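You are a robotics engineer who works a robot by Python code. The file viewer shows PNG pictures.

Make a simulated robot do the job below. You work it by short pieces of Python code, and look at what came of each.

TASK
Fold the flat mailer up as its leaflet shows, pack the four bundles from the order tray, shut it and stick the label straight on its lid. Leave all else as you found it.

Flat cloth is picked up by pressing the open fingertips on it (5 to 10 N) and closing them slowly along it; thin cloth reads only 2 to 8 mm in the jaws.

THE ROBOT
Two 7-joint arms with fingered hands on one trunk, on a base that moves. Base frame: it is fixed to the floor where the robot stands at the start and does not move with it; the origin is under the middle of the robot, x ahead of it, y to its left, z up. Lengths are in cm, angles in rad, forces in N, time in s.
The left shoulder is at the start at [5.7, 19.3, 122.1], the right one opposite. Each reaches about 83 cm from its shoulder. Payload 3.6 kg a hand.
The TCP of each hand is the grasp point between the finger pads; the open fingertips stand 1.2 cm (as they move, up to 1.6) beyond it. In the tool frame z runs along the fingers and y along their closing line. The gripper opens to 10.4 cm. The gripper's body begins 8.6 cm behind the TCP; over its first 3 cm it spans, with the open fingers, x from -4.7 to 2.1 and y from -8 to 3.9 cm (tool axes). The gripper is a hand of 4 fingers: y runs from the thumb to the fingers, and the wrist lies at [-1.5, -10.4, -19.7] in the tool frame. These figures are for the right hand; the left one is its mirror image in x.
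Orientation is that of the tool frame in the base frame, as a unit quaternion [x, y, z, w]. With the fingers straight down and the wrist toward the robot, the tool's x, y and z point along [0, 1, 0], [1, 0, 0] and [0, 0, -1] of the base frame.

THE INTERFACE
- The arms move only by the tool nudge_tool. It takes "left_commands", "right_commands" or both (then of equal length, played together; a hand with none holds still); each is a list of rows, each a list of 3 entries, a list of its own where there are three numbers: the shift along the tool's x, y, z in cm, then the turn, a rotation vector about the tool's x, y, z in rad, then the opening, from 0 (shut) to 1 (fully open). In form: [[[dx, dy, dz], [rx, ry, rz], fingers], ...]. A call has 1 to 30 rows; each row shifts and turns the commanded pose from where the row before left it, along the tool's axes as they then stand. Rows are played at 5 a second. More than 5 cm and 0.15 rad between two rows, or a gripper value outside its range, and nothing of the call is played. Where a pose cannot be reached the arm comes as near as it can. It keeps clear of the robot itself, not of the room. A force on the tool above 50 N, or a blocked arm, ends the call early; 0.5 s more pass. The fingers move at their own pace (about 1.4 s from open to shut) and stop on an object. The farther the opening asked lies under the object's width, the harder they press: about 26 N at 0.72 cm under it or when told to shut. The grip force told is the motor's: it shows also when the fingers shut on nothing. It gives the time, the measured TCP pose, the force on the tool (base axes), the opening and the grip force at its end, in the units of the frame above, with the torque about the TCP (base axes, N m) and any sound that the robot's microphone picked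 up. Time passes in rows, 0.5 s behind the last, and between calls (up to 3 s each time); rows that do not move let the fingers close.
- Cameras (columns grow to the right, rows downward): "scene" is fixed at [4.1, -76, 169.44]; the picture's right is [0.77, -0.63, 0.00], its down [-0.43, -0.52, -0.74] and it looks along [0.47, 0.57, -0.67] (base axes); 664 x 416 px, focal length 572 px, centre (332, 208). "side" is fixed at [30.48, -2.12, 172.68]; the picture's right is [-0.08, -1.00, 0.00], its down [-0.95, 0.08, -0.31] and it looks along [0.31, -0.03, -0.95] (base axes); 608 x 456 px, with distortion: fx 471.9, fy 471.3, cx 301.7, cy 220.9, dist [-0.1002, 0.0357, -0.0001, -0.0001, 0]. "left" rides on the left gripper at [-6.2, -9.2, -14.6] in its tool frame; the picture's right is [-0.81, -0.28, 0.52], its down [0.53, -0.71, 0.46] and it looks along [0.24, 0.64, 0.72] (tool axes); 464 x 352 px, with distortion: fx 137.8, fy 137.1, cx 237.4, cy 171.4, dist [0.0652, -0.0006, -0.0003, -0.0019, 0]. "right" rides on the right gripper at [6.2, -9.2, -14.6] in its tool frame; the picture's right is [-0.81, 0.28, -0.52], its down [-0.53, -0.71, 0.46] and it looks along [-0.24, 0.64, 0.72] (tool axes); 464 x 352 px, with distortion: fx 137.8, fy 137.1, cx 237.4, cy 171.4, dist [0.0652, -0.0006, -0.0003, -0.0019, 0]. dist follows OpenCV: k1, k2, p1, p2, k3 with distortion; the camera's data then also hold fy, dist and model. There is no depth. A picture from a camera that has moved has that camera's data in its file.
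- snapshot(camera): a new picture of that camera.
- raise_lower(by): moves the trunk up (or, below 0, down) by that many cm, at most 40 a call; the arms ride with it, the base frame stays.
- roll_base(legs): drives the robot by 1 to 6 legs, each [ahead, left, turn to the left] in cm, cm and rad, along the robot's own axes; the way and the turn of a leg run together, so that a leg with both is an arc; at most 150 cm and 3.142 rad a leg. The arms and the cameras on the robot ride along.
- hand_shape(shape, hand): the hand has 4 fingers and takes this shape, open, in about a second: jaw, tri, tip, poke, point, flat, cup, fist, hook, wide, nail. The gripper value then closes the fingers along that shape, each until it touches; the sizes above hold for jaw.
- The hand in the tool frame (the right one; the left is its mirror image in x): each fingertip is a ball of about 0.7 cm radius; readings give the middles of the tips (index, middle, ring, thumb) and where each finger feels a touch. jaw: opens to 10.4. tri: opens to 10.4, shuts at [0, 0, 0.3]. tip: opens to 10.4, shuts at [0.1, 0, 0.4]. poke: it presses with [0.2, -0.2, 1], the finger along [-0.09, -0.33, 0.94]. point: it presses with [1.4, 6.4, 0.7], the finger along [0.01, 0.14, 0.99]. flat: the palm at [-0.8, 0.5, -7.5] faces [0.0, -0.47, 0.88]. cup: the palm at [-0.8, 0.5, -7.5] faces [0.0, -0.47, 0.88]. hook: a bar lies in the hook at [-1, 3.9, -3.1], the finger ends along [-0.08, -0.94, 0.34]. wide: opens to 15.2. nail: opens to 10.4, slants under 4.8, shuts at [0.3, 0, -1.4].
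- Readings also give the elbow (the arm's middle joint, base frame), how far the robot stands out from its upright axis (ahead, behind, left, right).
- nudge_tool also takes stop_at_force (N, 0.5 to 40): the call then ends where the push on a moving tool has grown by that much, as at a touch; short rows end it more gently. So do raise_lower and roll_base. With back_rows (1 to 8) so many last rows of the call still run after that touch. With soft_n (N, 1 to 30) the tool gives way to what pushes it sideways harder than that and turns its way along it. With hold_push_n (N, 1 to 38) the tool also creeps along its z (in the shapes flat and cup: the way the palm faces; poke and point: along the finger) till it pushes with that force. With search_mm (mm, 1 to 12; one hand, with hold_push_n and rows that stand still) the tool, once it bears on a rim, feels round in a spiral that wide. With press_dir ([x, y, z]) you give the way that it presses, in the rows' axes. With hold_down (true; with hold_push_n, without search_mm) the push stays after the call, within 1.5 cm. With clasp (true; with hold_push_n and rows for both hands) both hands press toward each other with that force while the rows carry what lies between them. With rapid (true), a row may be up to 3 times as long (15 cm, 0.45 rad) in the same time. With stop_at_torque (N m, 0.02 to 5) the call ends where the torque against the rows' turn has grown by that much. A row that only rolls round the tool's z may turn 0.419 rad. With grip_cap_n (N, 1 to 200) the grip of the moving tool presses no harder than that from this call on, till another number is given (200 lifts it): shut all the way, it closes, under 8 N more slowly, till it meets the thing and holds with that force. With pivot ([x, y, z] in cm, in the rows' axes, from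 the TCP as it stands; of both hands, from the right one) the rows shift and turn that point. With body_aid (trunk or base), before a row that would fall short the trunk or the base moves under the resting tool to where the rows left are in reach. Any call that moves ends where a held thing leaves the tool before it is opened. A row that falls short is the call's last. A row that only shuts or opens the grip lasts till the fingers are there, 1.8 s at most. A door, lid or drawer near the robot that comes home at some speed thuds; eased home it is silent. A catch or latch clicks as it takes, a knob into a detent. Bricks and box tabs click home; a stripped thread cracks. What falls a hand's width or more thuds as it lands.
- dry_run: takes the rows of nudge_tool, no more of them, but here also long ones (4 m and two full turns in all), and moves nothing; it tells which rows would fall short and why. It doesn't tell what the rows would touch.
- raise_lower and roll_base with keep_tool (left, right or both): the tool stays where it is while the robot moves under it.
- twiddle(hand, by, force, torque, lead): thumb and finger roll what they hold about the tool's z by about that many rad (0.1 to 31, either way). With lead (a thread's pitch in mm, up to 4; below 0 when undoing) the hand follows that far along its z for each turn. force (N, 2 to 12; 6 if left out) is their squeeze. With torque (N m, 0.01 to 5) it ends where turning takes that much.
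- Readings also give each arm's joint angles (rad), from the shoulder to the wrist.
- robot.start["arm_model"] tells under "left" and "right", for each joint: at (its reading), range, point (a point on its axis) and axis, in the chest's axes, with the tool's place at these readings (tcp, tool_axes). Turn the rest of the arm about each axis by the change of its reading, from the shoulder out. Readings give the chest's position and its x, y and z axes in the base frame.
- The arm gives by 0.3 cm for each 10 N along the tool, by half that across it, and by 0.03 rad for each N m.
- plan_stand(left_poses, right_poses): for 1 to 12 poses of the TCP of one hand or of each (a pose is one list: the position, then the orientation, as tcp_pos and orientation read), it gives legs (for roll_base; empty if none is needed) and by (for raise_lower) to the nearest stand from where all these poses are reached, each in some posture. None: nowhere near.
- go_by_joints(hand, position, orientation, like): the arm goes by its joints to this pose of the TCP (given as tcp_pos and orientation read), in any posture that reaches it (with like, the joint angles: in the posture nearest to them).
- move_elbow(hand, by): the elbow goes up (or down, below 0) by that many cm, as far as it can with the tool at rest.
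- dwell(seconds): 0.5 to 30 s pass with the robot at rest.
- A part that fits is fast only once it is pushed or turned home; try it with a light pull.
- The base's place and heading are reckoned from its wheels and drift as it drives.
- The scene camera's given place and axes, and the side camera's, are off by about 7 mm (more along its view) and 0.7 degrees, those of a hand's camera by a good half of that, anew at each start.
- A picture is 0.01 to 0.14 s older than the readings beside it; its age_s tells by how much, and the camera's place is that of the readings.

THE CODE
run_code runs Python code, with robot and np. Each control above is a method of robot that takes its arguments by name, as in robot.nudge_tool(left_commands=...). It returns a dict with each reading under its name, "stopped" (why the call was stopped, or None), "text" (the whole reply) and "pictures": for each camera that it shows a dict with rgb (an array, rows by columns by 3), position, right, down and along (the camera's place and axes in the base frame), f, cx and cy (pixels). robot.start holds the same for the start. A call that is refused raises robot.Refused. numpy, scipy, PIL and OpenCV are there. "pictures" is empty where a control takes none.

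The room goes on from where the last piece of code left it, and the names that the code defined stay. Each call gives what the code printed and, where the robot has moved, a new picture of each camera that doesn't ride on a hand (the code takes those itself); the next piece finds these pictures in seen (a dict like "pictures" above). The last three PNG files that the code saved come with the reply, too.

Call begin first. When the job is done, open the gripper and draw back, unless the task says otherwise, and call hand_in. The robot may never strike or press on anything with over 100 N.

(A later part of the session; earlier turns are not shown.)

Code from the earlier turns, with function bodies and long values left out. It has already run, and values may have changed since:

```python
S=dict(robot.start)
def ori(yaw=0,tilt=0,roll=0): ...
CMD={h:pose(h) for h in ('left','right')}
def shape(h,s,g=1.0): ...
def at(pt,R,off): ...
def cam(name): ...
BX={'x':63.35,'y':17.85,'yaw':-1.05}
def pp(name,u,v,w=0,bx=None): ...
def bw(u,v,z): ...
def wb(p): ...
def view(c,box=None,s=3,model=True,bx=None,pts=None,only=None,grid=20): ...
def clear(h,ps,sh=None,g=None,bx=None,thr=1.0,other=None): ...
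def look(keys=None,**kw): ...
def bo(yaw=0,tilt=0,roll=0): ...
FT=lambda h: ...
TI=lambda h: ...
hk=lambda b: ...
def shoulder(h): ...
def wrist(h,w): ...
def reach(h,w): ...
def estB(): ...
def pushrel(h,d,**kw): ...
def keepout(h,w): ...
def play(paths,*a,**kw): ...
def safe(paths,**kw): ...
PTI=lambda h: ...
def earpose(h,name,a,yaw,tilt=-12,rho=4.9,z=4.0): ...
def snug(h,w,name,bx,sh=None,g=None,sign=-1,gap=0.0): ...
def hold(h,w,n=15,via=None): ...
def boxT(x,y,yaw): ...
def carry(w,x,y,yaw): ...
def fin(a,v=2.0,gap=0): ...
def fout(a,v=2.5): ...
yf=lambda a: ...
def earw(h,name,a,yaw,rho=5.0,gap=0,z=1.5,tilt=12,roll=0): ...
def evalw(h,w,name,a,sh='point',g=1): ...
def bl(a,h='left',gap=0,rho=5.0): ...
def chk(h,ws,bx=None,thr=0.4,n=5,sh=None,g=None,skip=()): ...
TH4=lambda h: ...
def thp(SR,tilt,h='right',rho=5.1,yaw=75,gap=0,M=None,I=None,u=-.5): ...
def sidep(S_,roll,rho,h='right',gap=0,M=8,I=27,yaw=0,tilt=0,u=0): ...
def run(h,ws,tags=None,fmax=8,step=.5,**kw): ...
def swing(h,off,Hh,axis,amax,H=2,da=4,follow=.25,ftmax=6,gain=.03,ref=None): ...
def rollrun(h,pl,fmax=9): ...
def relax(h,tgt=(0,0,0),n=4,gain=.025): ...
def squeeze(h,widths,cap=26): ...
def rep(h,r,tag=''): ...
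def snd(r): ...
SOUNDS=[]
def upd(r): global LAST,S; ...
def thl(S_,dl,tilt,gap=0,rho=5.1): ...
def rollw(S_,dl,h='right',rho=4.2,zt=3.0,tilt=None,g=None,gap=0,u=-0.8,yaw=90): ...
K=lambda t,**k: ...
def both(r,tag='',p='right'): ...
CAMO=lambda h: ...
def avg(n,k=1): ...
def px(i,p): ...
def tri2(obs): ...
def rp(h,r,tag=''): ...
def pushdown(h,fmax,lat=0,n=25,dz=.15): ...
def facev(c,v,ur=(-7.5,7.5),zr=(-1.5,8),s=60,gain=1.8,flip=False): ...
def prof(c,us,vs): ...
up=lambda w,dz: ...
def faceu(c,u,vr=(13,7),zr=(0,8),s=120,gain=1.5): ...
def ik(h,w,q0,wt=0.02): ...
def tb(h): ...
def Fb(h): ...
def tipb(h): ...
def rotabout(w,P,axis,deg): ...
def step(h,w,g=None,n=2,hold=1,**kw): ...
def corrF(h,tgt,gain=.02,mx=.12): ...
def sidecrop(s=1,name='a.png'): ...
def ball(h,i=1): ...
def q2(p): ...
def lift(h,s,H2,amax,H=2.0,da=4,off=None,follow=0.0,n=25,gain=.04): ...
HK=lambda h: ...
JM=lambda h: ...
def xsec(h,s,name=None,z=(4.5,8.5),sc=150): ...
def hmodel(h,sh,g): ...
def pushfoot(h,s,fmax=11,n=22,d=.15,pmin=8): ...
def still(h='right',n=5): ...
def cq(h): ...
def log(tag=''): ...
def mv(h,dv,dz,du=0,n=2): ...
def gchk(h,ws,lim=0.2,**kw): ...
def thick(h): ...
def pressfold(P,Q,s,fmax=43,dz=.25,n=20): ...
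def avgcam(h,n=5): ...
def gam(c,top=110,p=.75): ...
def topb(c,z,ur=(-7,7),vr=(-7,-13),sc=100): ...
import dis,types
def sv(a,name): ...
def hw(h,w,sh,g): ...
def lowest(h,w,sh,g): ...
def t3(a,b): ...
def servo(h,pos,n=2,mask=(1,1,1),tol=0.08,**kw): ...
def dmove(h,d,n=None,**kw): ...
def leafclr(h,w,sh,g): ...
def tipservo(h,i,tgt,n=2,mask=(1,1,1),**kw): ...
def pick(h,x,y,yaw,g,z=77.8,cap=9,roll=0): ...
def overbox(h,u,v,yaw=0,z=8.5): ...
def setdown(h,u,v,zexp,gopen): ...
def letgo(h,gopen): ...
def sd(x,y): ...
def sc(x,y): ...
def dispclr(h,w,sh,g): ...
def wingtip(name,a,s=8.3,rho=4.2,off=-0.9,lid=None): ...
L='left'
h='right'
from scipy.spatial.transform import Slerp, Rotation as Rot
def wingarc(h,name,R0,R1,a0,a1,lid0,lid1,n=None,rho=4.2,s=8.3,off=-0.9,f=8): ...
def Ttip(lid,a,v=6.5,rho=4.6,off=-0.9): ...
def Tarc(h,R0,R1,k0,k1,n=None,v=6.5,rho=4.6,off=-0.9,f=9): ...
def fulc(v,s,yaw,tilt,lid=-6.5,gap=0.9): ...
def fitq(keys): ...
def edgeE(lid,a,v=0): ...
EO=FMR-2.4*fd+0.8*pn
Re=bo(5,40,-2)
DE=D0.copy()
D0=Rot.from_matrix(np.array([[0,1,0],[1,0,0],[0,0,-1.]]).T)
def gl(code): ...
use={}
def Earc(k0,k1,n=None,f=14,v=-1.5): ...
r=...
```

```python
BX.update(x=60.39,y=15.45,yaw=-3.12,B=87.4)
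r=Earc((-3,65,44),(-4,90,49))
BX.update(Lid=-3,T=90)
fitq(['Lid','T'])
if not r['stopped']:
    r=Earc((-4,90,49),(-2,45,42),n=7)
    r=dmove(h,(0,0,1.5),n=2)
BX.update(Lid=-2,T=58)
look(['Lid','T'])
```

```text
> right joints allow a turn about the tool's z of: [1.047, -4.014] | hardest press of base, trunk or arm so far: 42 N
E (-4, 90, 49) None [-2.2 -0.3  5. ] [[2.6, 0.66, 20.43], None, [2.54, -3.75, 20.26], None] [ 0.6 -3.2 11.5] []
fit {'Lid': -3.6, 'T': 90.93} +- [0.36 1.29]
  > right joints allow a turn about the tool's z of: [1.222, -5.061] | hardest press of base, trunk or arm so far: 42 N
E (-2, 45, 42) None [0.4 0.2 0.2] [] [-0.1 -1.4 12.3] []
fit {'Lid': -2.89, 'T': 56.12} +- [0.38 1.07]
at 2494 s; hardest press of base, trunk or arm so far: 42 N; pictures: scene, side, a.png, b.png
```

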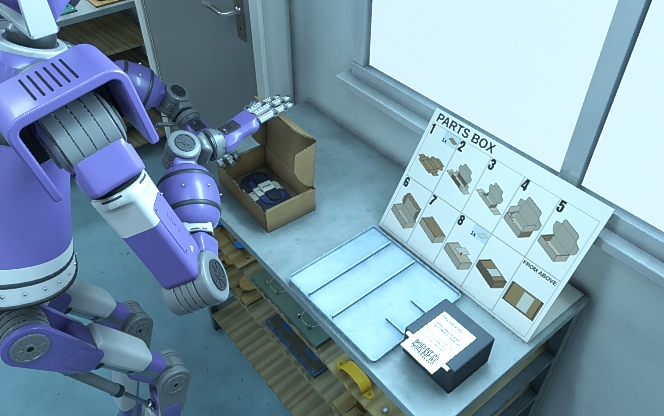

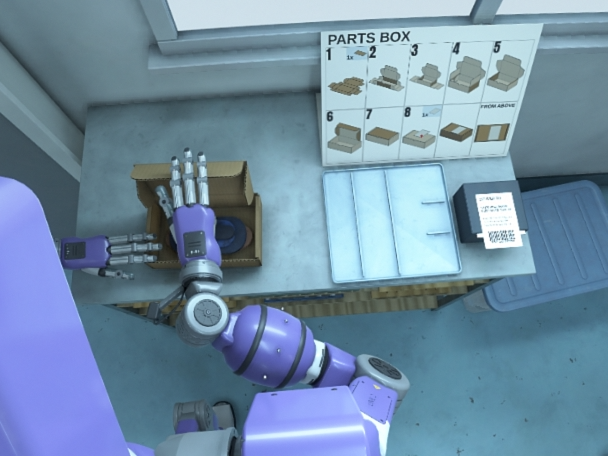

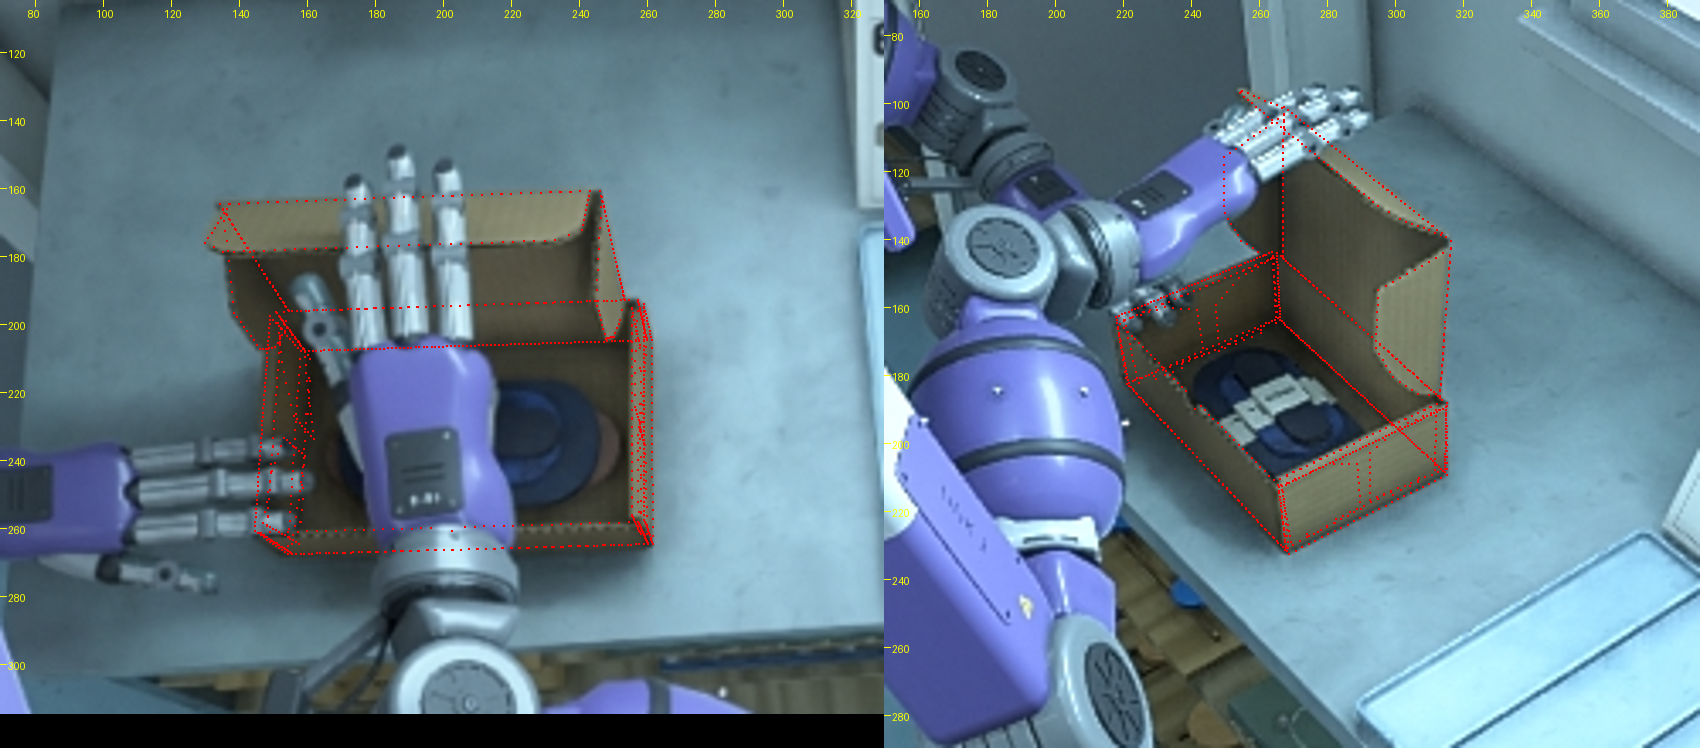

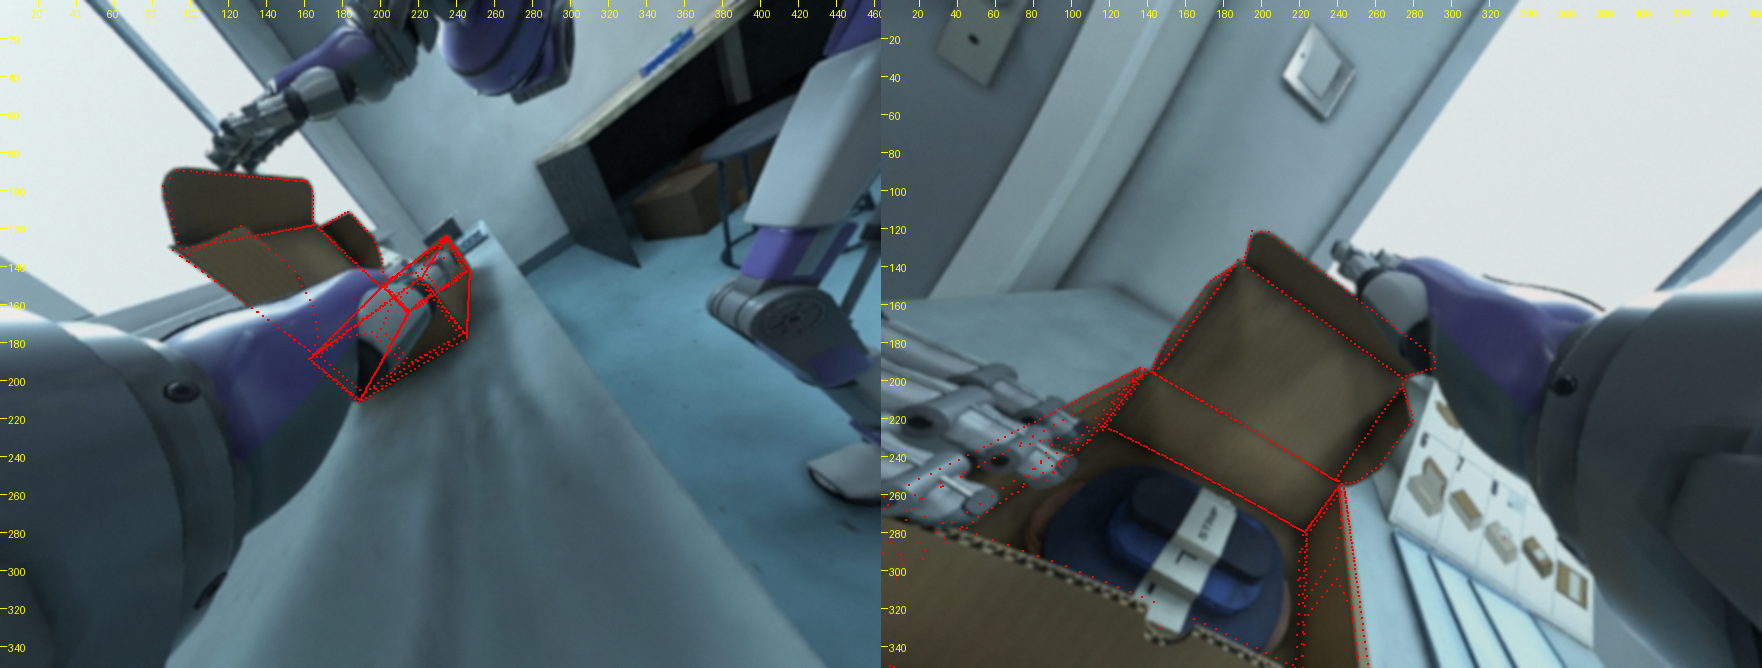

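```python
w1=(bw(2,-2,31),bo(0,5))
print(reach(h,w1),chk(h,[(CMD[h][0]+np.array([0,0,5.]),CMD[h][1]),w1],sh='flat',g=1.0,thr=2))
r=safe({h:[(CMD[h][0]+np.array([0,0,5.]),CMD[h][1]),w1]},step=2.5)
shape(h,'wide',1.0)
WT={}
for g in (1.0,0.92,0.84,0.76,0.68):
    r=step(h,CMD[h],g=g,n=2,hold=2); WT[g]=np.array(r['right_fingertips']); print(g,r['right_gripper_width'],WT[g].round(2).tolist())
r=step(h,CMD[h],g=1.0,n=2,hold=2)
c=avgcam('left',3); sv(view(c,None,3,model=False),'a.png')
sv(view(cam('scene'),(170,20,370,220),5,model=False),'b.png')
```

```text
33.8 {}
1.0 15.21 [[0.59, 8.22, -1.38], [-1.09, 8.28, -1.25], [-2.82, 8.28, -1.69], [-0.01, -8.41, -1.48]]
0.92 13.97 [[0.53, 7.52, -0.9], [-1.13, 7.6, -0.84], [-2.78, 7.69, -1.05], [0.03, -7.65, -0.88]]
0.84 12.68 [[0.59, 7.09, -0.39], [-1.06, 7.08, -0.33], [-2.87, 7.23, -0.72], [0.04, -7.04, -0.5]]
0.76 11.73 [[0.56, 6.42, -0.11], [-1.1, 6.47, 0.06], [-2.81, 6.61, -0.39], [-0.04, -6.52, -0.24]]
0.68 10.37 [[0.62, 5.83, 0.31], [-1.08, 5.79, 0.42], [-2.68, 5.98, -0.01], [0.01, -5.91, 0.22]]
at 2509 s; hardest press of base, trunk or arm so far: 42 N; pictures: scene, side, a.png, b.png
```

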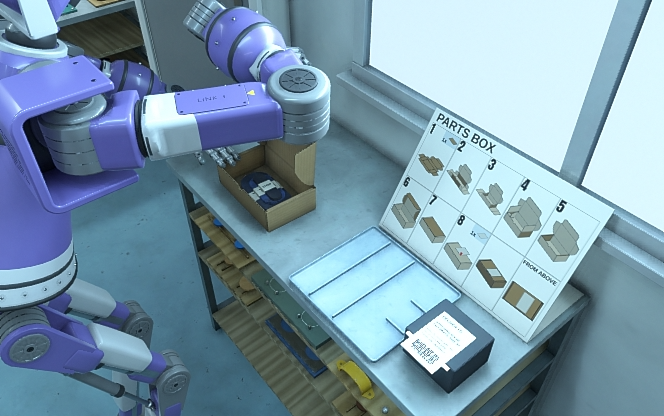

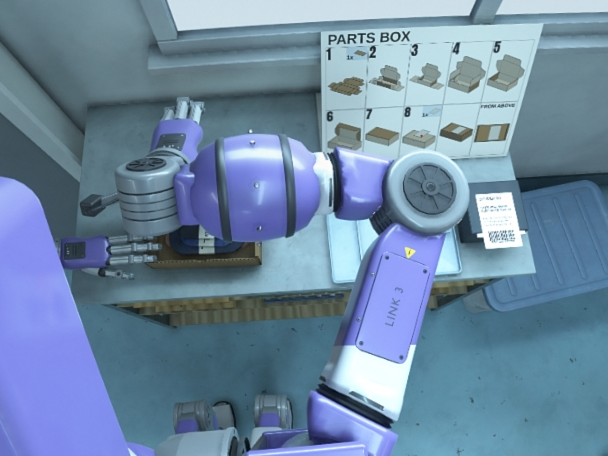

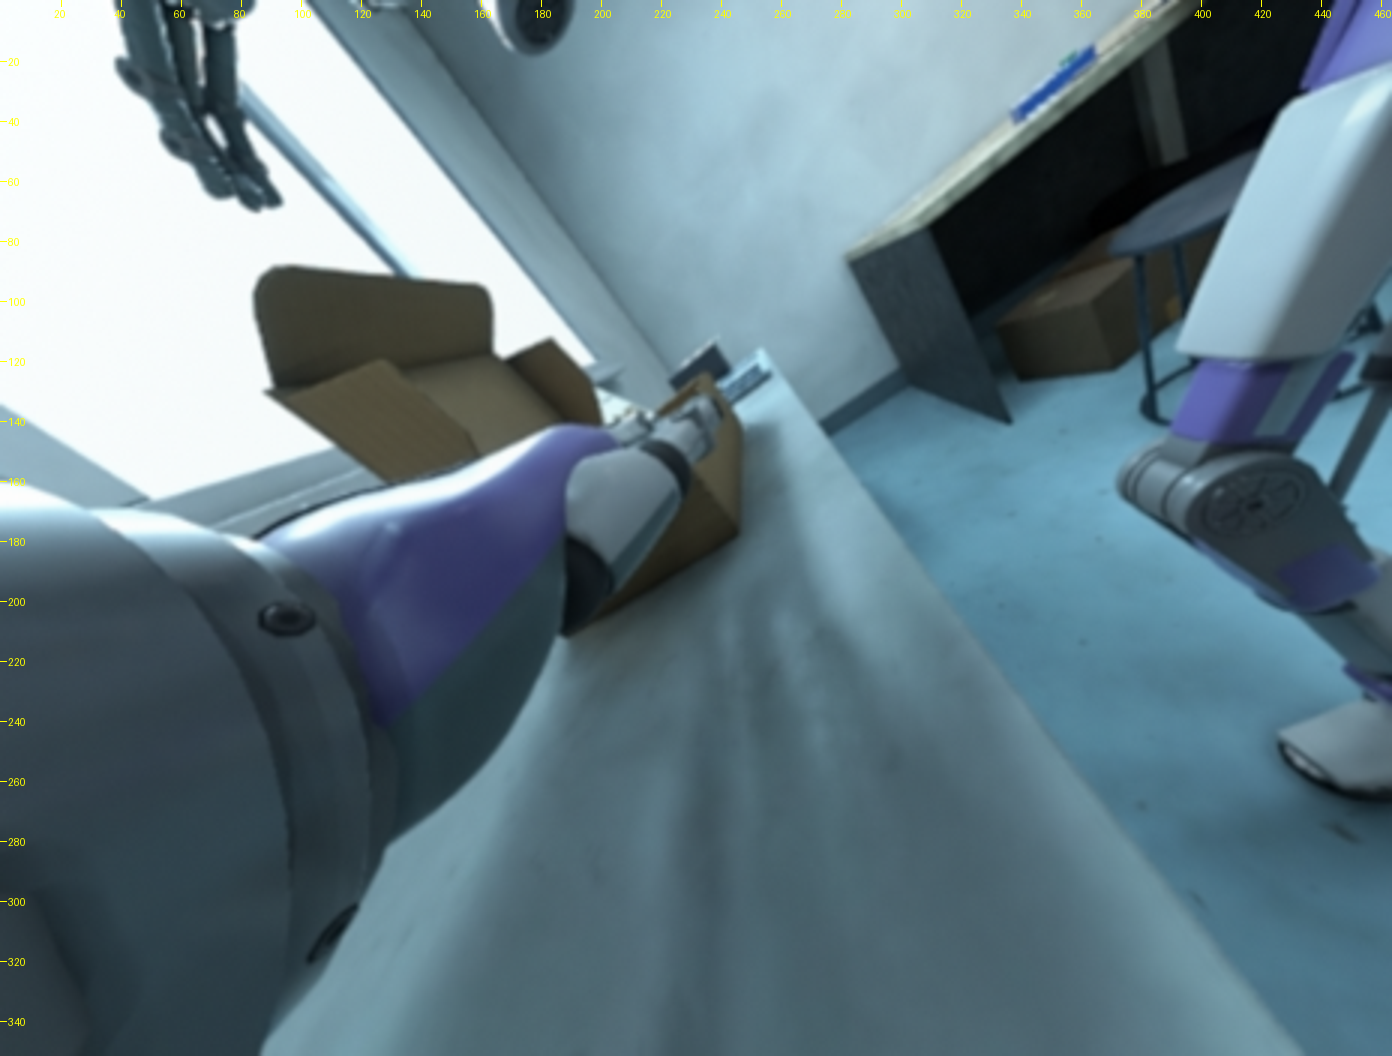

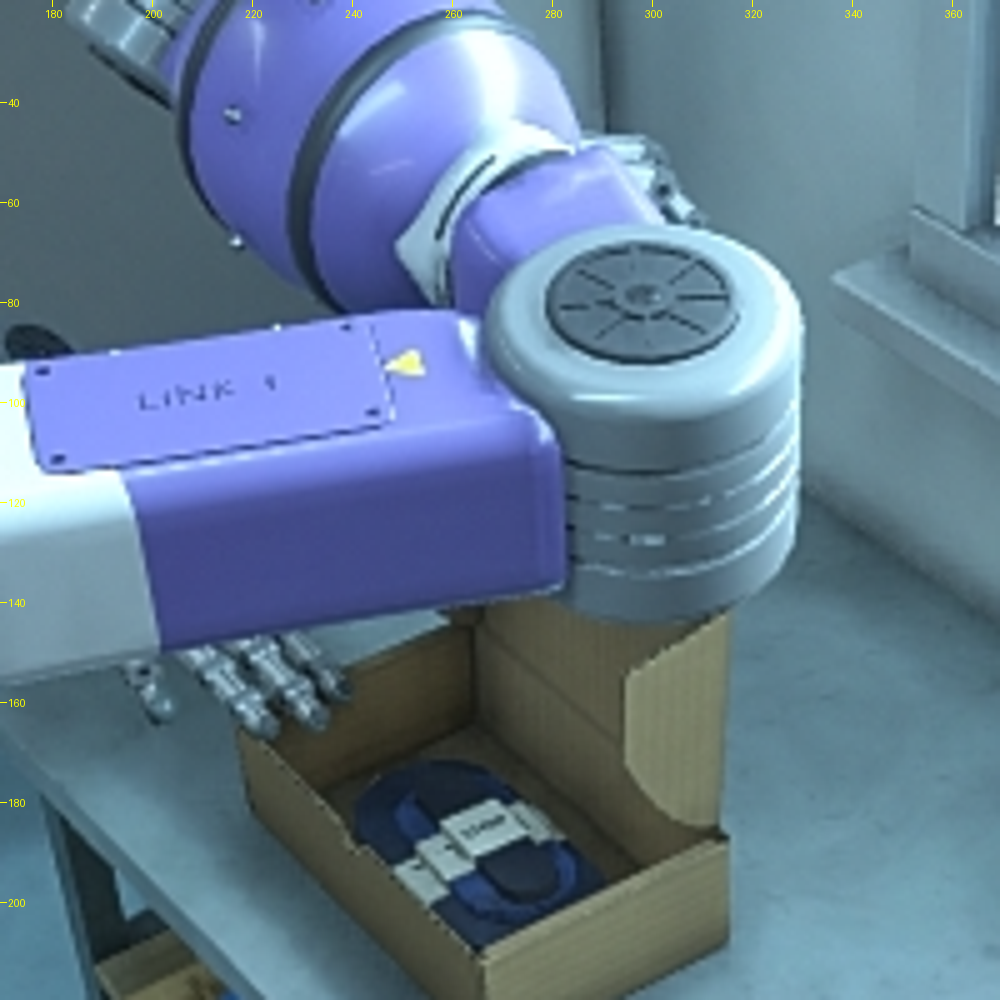

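```python
shape(h,'jaw',0.5)
print(np.round(S['right_fingertips'],2))
Q,l=hmodel('right','jaw',0.5); print(Q[l=='thumb'].round(1)[::2].tolist())
bxe=dict(BX,B=88,Lid=58,T=62)
for sh,g,o,off in [('jaw',0.1,(-80,0,0),None),('jaw',0.1,(-70,0,-8),None),('jaw',0.1,(-60,-5,-12),None),('jaw',0.1,(-85,10,0),None),('point',1.0,(-80,0,-10),None),('point',1.0,(-60,-10,-15),None)]:
    R=bo(*o)
    off=PTI(L) if sh=='point' else np.array([-0.57,1.2,0.38])
    w=at(bw(7.9,1,5.0),R,off)
    print(sh,o,reach(L,w),clear(L,w,sh,g,bxe,thr=1.0))
```

```text
[[ 0.67  5.88  0.2 ]
 [-1.12  6.21  0.25]
 [-2.75  6.33 -0.12]
 [ 0.19 -5.97  0.08]]
[[0.8, -1.8, -9.5, 1.4], [0.8, -2.4, -8.4, 1.5], [0.7, -3.0, -7.3, 1.7], [0.6, -3.3, -6.7, 1.5], [0.4, -4.0, -5.4, 1.1], [0.3, -3.9, -4.7, 1.1], [0.2, -3.8, -3.4, 1.0], [0.1, -3.7, -2.0, 0.9], [0.1, -3.6, -1.2, 0.8], [0.1, -3.4, 0.3, 0.7]]
jaw (-80, 0, 0) 54.0 {'B-thumb': 0.0, 'B-index': 0.2, 'Lid-thumb': 0.0, 'Lid-index': 0.3}
jaw (-70, 0, -8) 54.6 {'B-thumb': -0.2, 'B-index': 0.2, 'Lid-thumb': -0.2, 'Lid-index': 0.6}
jaw (-60, -5, -12) 54.6 {'B-thumb': -0.5, 'B-index': 0.2, 'Lid-thumb': -0.5, 'Lid-index': 0.8}
jaw (-85, 10, 0) 55.4 {'B-thumb': 0.2, 'B-index': 0.2, 'Lid-thumb': 0.2, 'Lid-index': 0.2}
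point (-80, 0, -10) 57.1 {'B-thumb': 0.6, 'B-index': 0.3, 'Lid-thumb': 0.5, 'Lid-index': 0.4}
point (-60, -10, -15) 54.3 {'B-thumb': 0.9, 'B-index': 0.3, 'Lid-thumb': 0.7, 'Lid-index': 0.7}
at 2510 s; hardest press of base, trunk or arm so far: 42 N; pictures: scene, side
```

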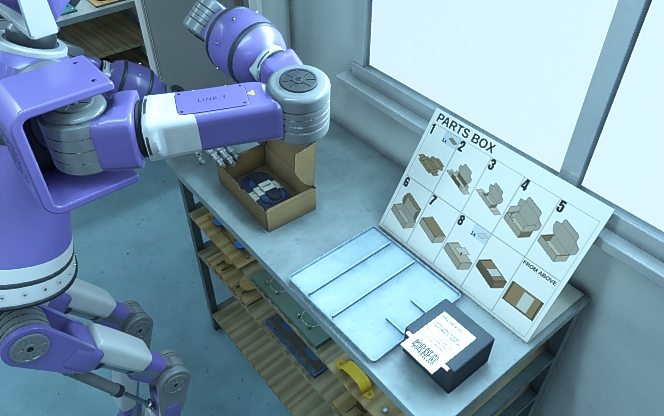

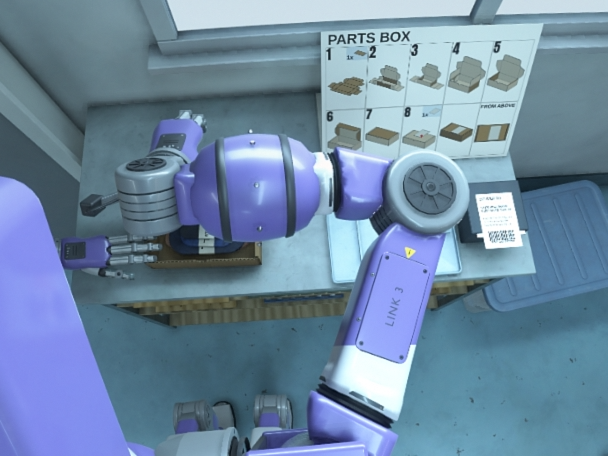

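```python
r=step(h,CMD[h],g=0.5,n=3,hold=2)
TH=np.array(r['right_fingertips'][3]); print(TH)
def thumbpose(lid,a,rho,tilt,v=0.0,off=-0.85,yaw=0):
    bx=dict(BX,Lid=lid,T=a)
    return at(pp('T',25.75+rho,v,off,bx),bo(yaw,tilt),TH),bx
for k in [(-3,56,4.3,25),(18,63,4.1,25),(40,65,3.9,22),(58,66,3.6,20),(60,85,3.4,20),(63,102,3.3,20),(72,100,2.8,20)]:
    w,bx=thumbpose(*k); print(k,wb(w[0]+w[1].apply(TH)).round(1),reach(h,w),clear(h,w,'jaw',0.5,bx,thr=1.2))
w,_=thumbpose(-3,56,4.3,25,off=-2.5)
r=safe({h:[(w[0]+np.array([0,0,2.]),w[1]),w]},step=2)
print([l for l in r['text'].split('\n') if 'right_elbow' in l or 'right_joint' in l])
look(['Lid','T'])
```

```text
[ 0.05 -3.35  0.35]
(-3, 56, 4.3, 25) [ 5.4  0.  22.6] 36.3 {'T-thumb': -0.0}
(18, 63, 4.1, 25) [-0.3  0.  20.4] 32.4 {'T-thumb': 0.0}
(40, 65, 3.9, 22) [-4.8  0.  16.6] 31.0 {'T-thumb': 0.1}
(58, 66, 3.6, 20) [-7.1  0.  12.6] 31.7 {'T-thumb': 0.1}
(60, 85, 3.4, 20) [-6.6  0.  11.2] 32.8 {'Lid-mid': 1.1, 'Lid-index': 1.1, 'T-thumb': 0.1}
(63, 102, 3.3, 20) [-6.   0.   9.9] 33.9 {'Lid-mid': 0.8, 'Lid-index': 0.8, 'T-thumb': 0.1}
(72, 100, 2.8, 20) [-6.4  0.   8.4] 34.6 {'Lid-mid': 0.5, 'Lid-index': 0.5, 'T-thumb': 0.1}
['right_joint angles: [1.834, 0.475, -1.688, 2.016, 0.311, -1.552, 1.682]', 'right_elbow: [48.63, -13.97, 118.63]']
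fit {'Lid': -2.94, 'T': 58.4} +- [0.29 2.82]
at 2516 s; hardest press of base, trunk or arm so far: 42 N; pictures: scene, side, a.png, b.png
```

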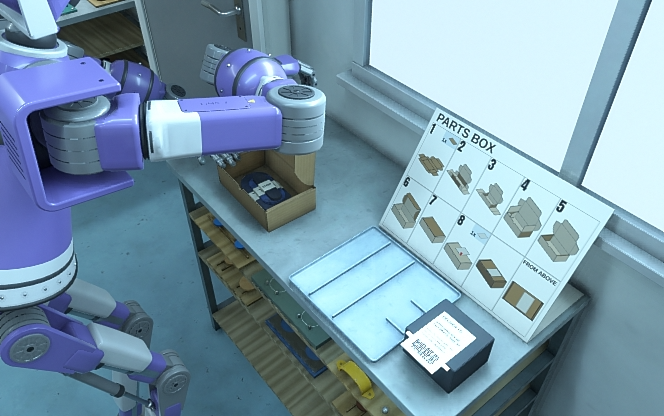

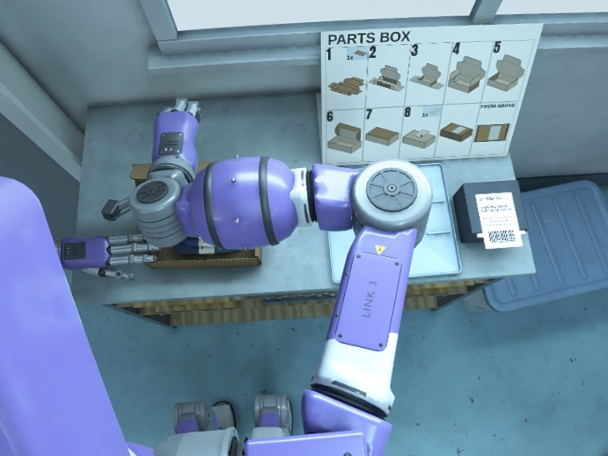

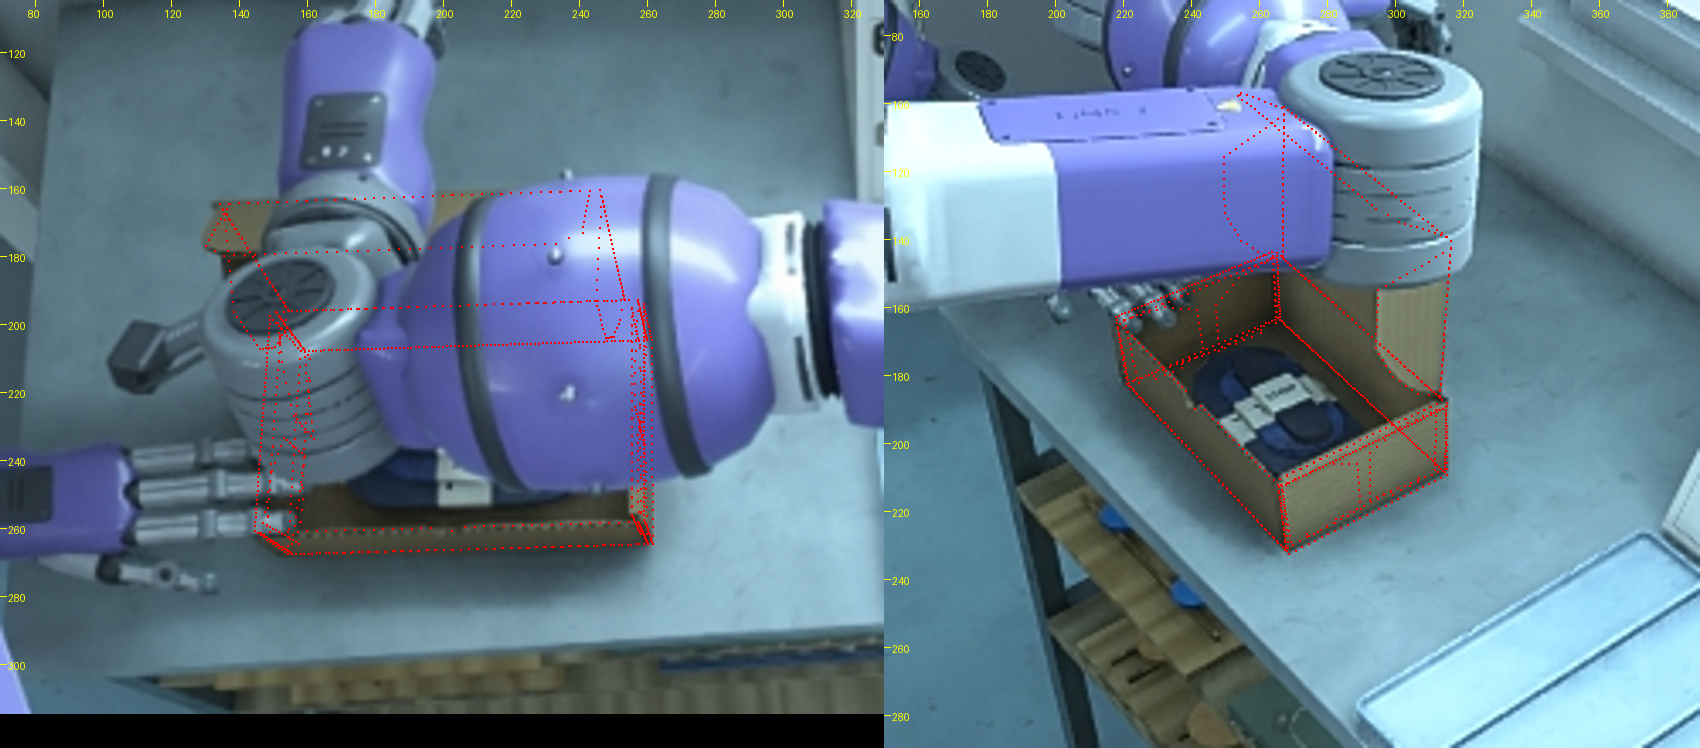

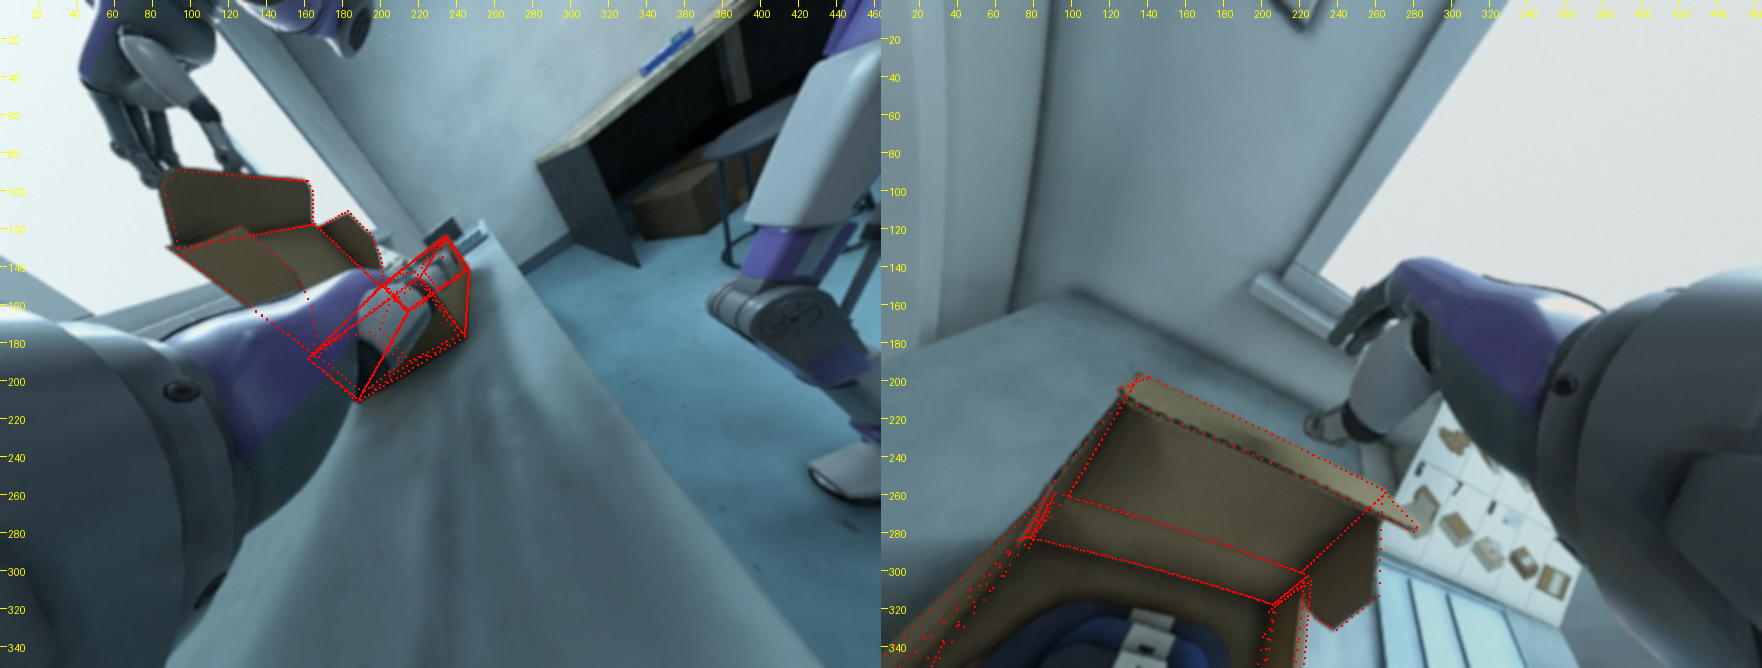

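```python
r=robot.move_elbow(hand='right',by=-24); upd(r)
print(r['stopped'],[l for l in r['text'].split('\n') if 'right_elbow' in l or 'right_joint' in l])
def Harc(k0,k1,n=None,f=6,v=0.0,off=-0.85,**kw):
    k0=np.array(k0,float);k1=np.array(k1,float)
    if n is None: n=max(2,int(np.ceil(max(abs(k1[1]-k0[1])/5,abs(k1[0]-k0[0])/2.5))))
    ws=[thumbpose(*(k0+(k1-k0)*k/n),v=v,off=off)[0] for k in range(1,n+1)]
    r=play({'right':ws},step=1.0,stop_at_force=f,**kw)
    print('H',k1,r['stopped'],tipb('right')[3],Fb('right'),tb('right'),Fb('left'),SOUNDS)
    return r
w,_=thumbpose(-3,56,4.3,25,off=-1.0)
r=step(h,w,n=4,stop_at_force=3)
r=Harc((-3,56,4.3,25),(18,63,4.1,25))
BX.update(Lid=18,T=63)
look(['B','Lid','T'])
```

```text
None ['right_joint angles: [0.791, -0.122, -0.496, 2.016, -0.436, -1.459, 0.41]', 'right_elbow: [34.31, 3.08, 95.44]']
  > right joints allow a turn about the tool's z of: [1.222, -4.887] | hardest press of base, trunk or arm so far: 42 N
H [18.  63.   4.1 25. ] None [-0.36, -0.09, 20.24] [ 0.2 -0.5  0.7] [None, None, None, [-0.43, 0.29, 19.25]] [-0.5 -2.1 11.4] []
fit {'B': 90.75, 'Lid': 15.07, 'T': 64.98} +- [0.2  0.26 3.25]
at 2523 s; hardest press of base, trunk or arm so far: 42 N; pictures: scene, side, a.png, b.png
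```

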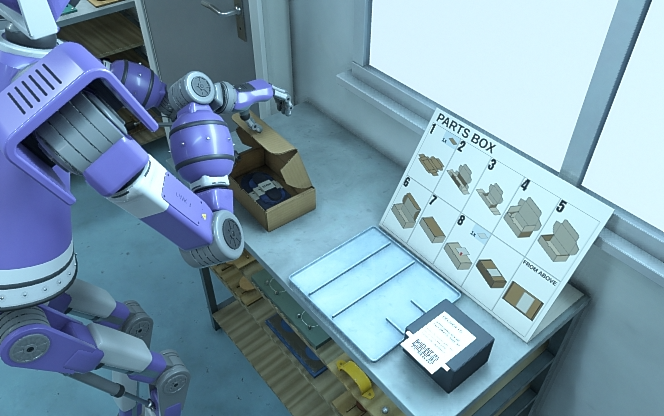

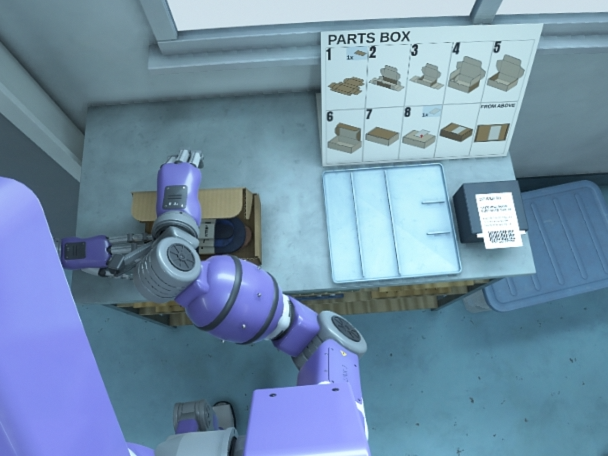

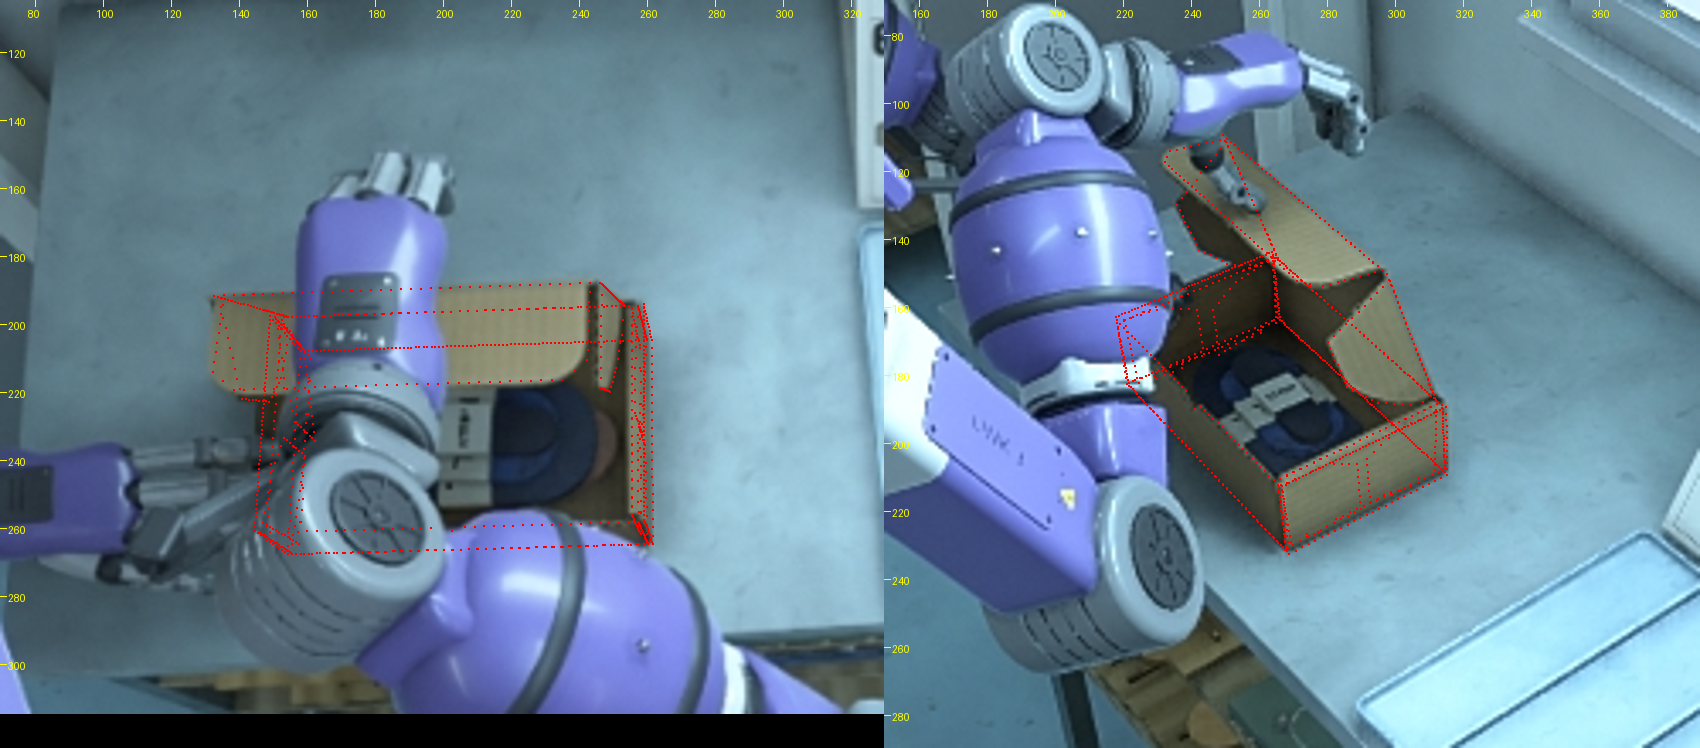

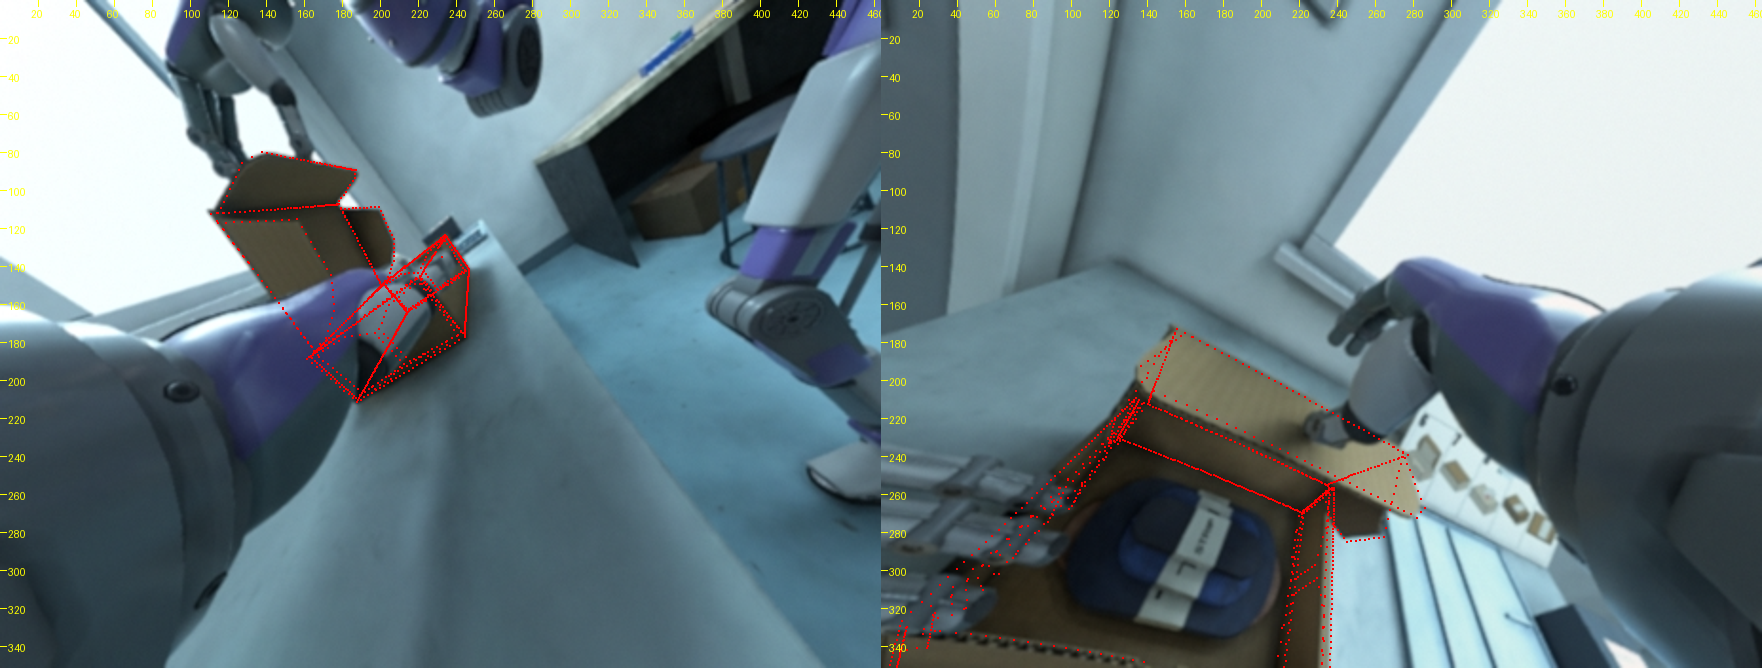

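```python
BX['B']=89.5; BX['Lid']=16
mv(L,0,0.6); mv(L,0,0.8); print(Fb(L))
mv(L,7,2.5,n=5)
r=Harc((16,64,4.1,25),(38,66,3.9,22))
BX.update(Lid=38,T=66)
look(['x','y','yaw','Lid','T'])
```

```text
[-0.   0.3 -0.4]
  > right joints allow a turn about the tool's z of: [1.222, -5.236] | hardest press of base, trunk or arm so far: 42 N
H [38.  66.   3.9 22. ] None [-5.24, -0.14, 16.41] [ 0.8 -0.4  2.8] [None, None, None, [-5.15, 0.23, 15.38]] [0.6 0.  0.3] []
fit {'x': 60.17, 'y': 15.76, 'yaw': -2.82, 'Lid': 39.16, 'T': 72.89} +- [0.03 0.04 0.23 0.29 3.  ]
at 2531 s; hardest press of base, trunk or arm so far: 42 N; pictures: scene, side, a.png, b.png
```

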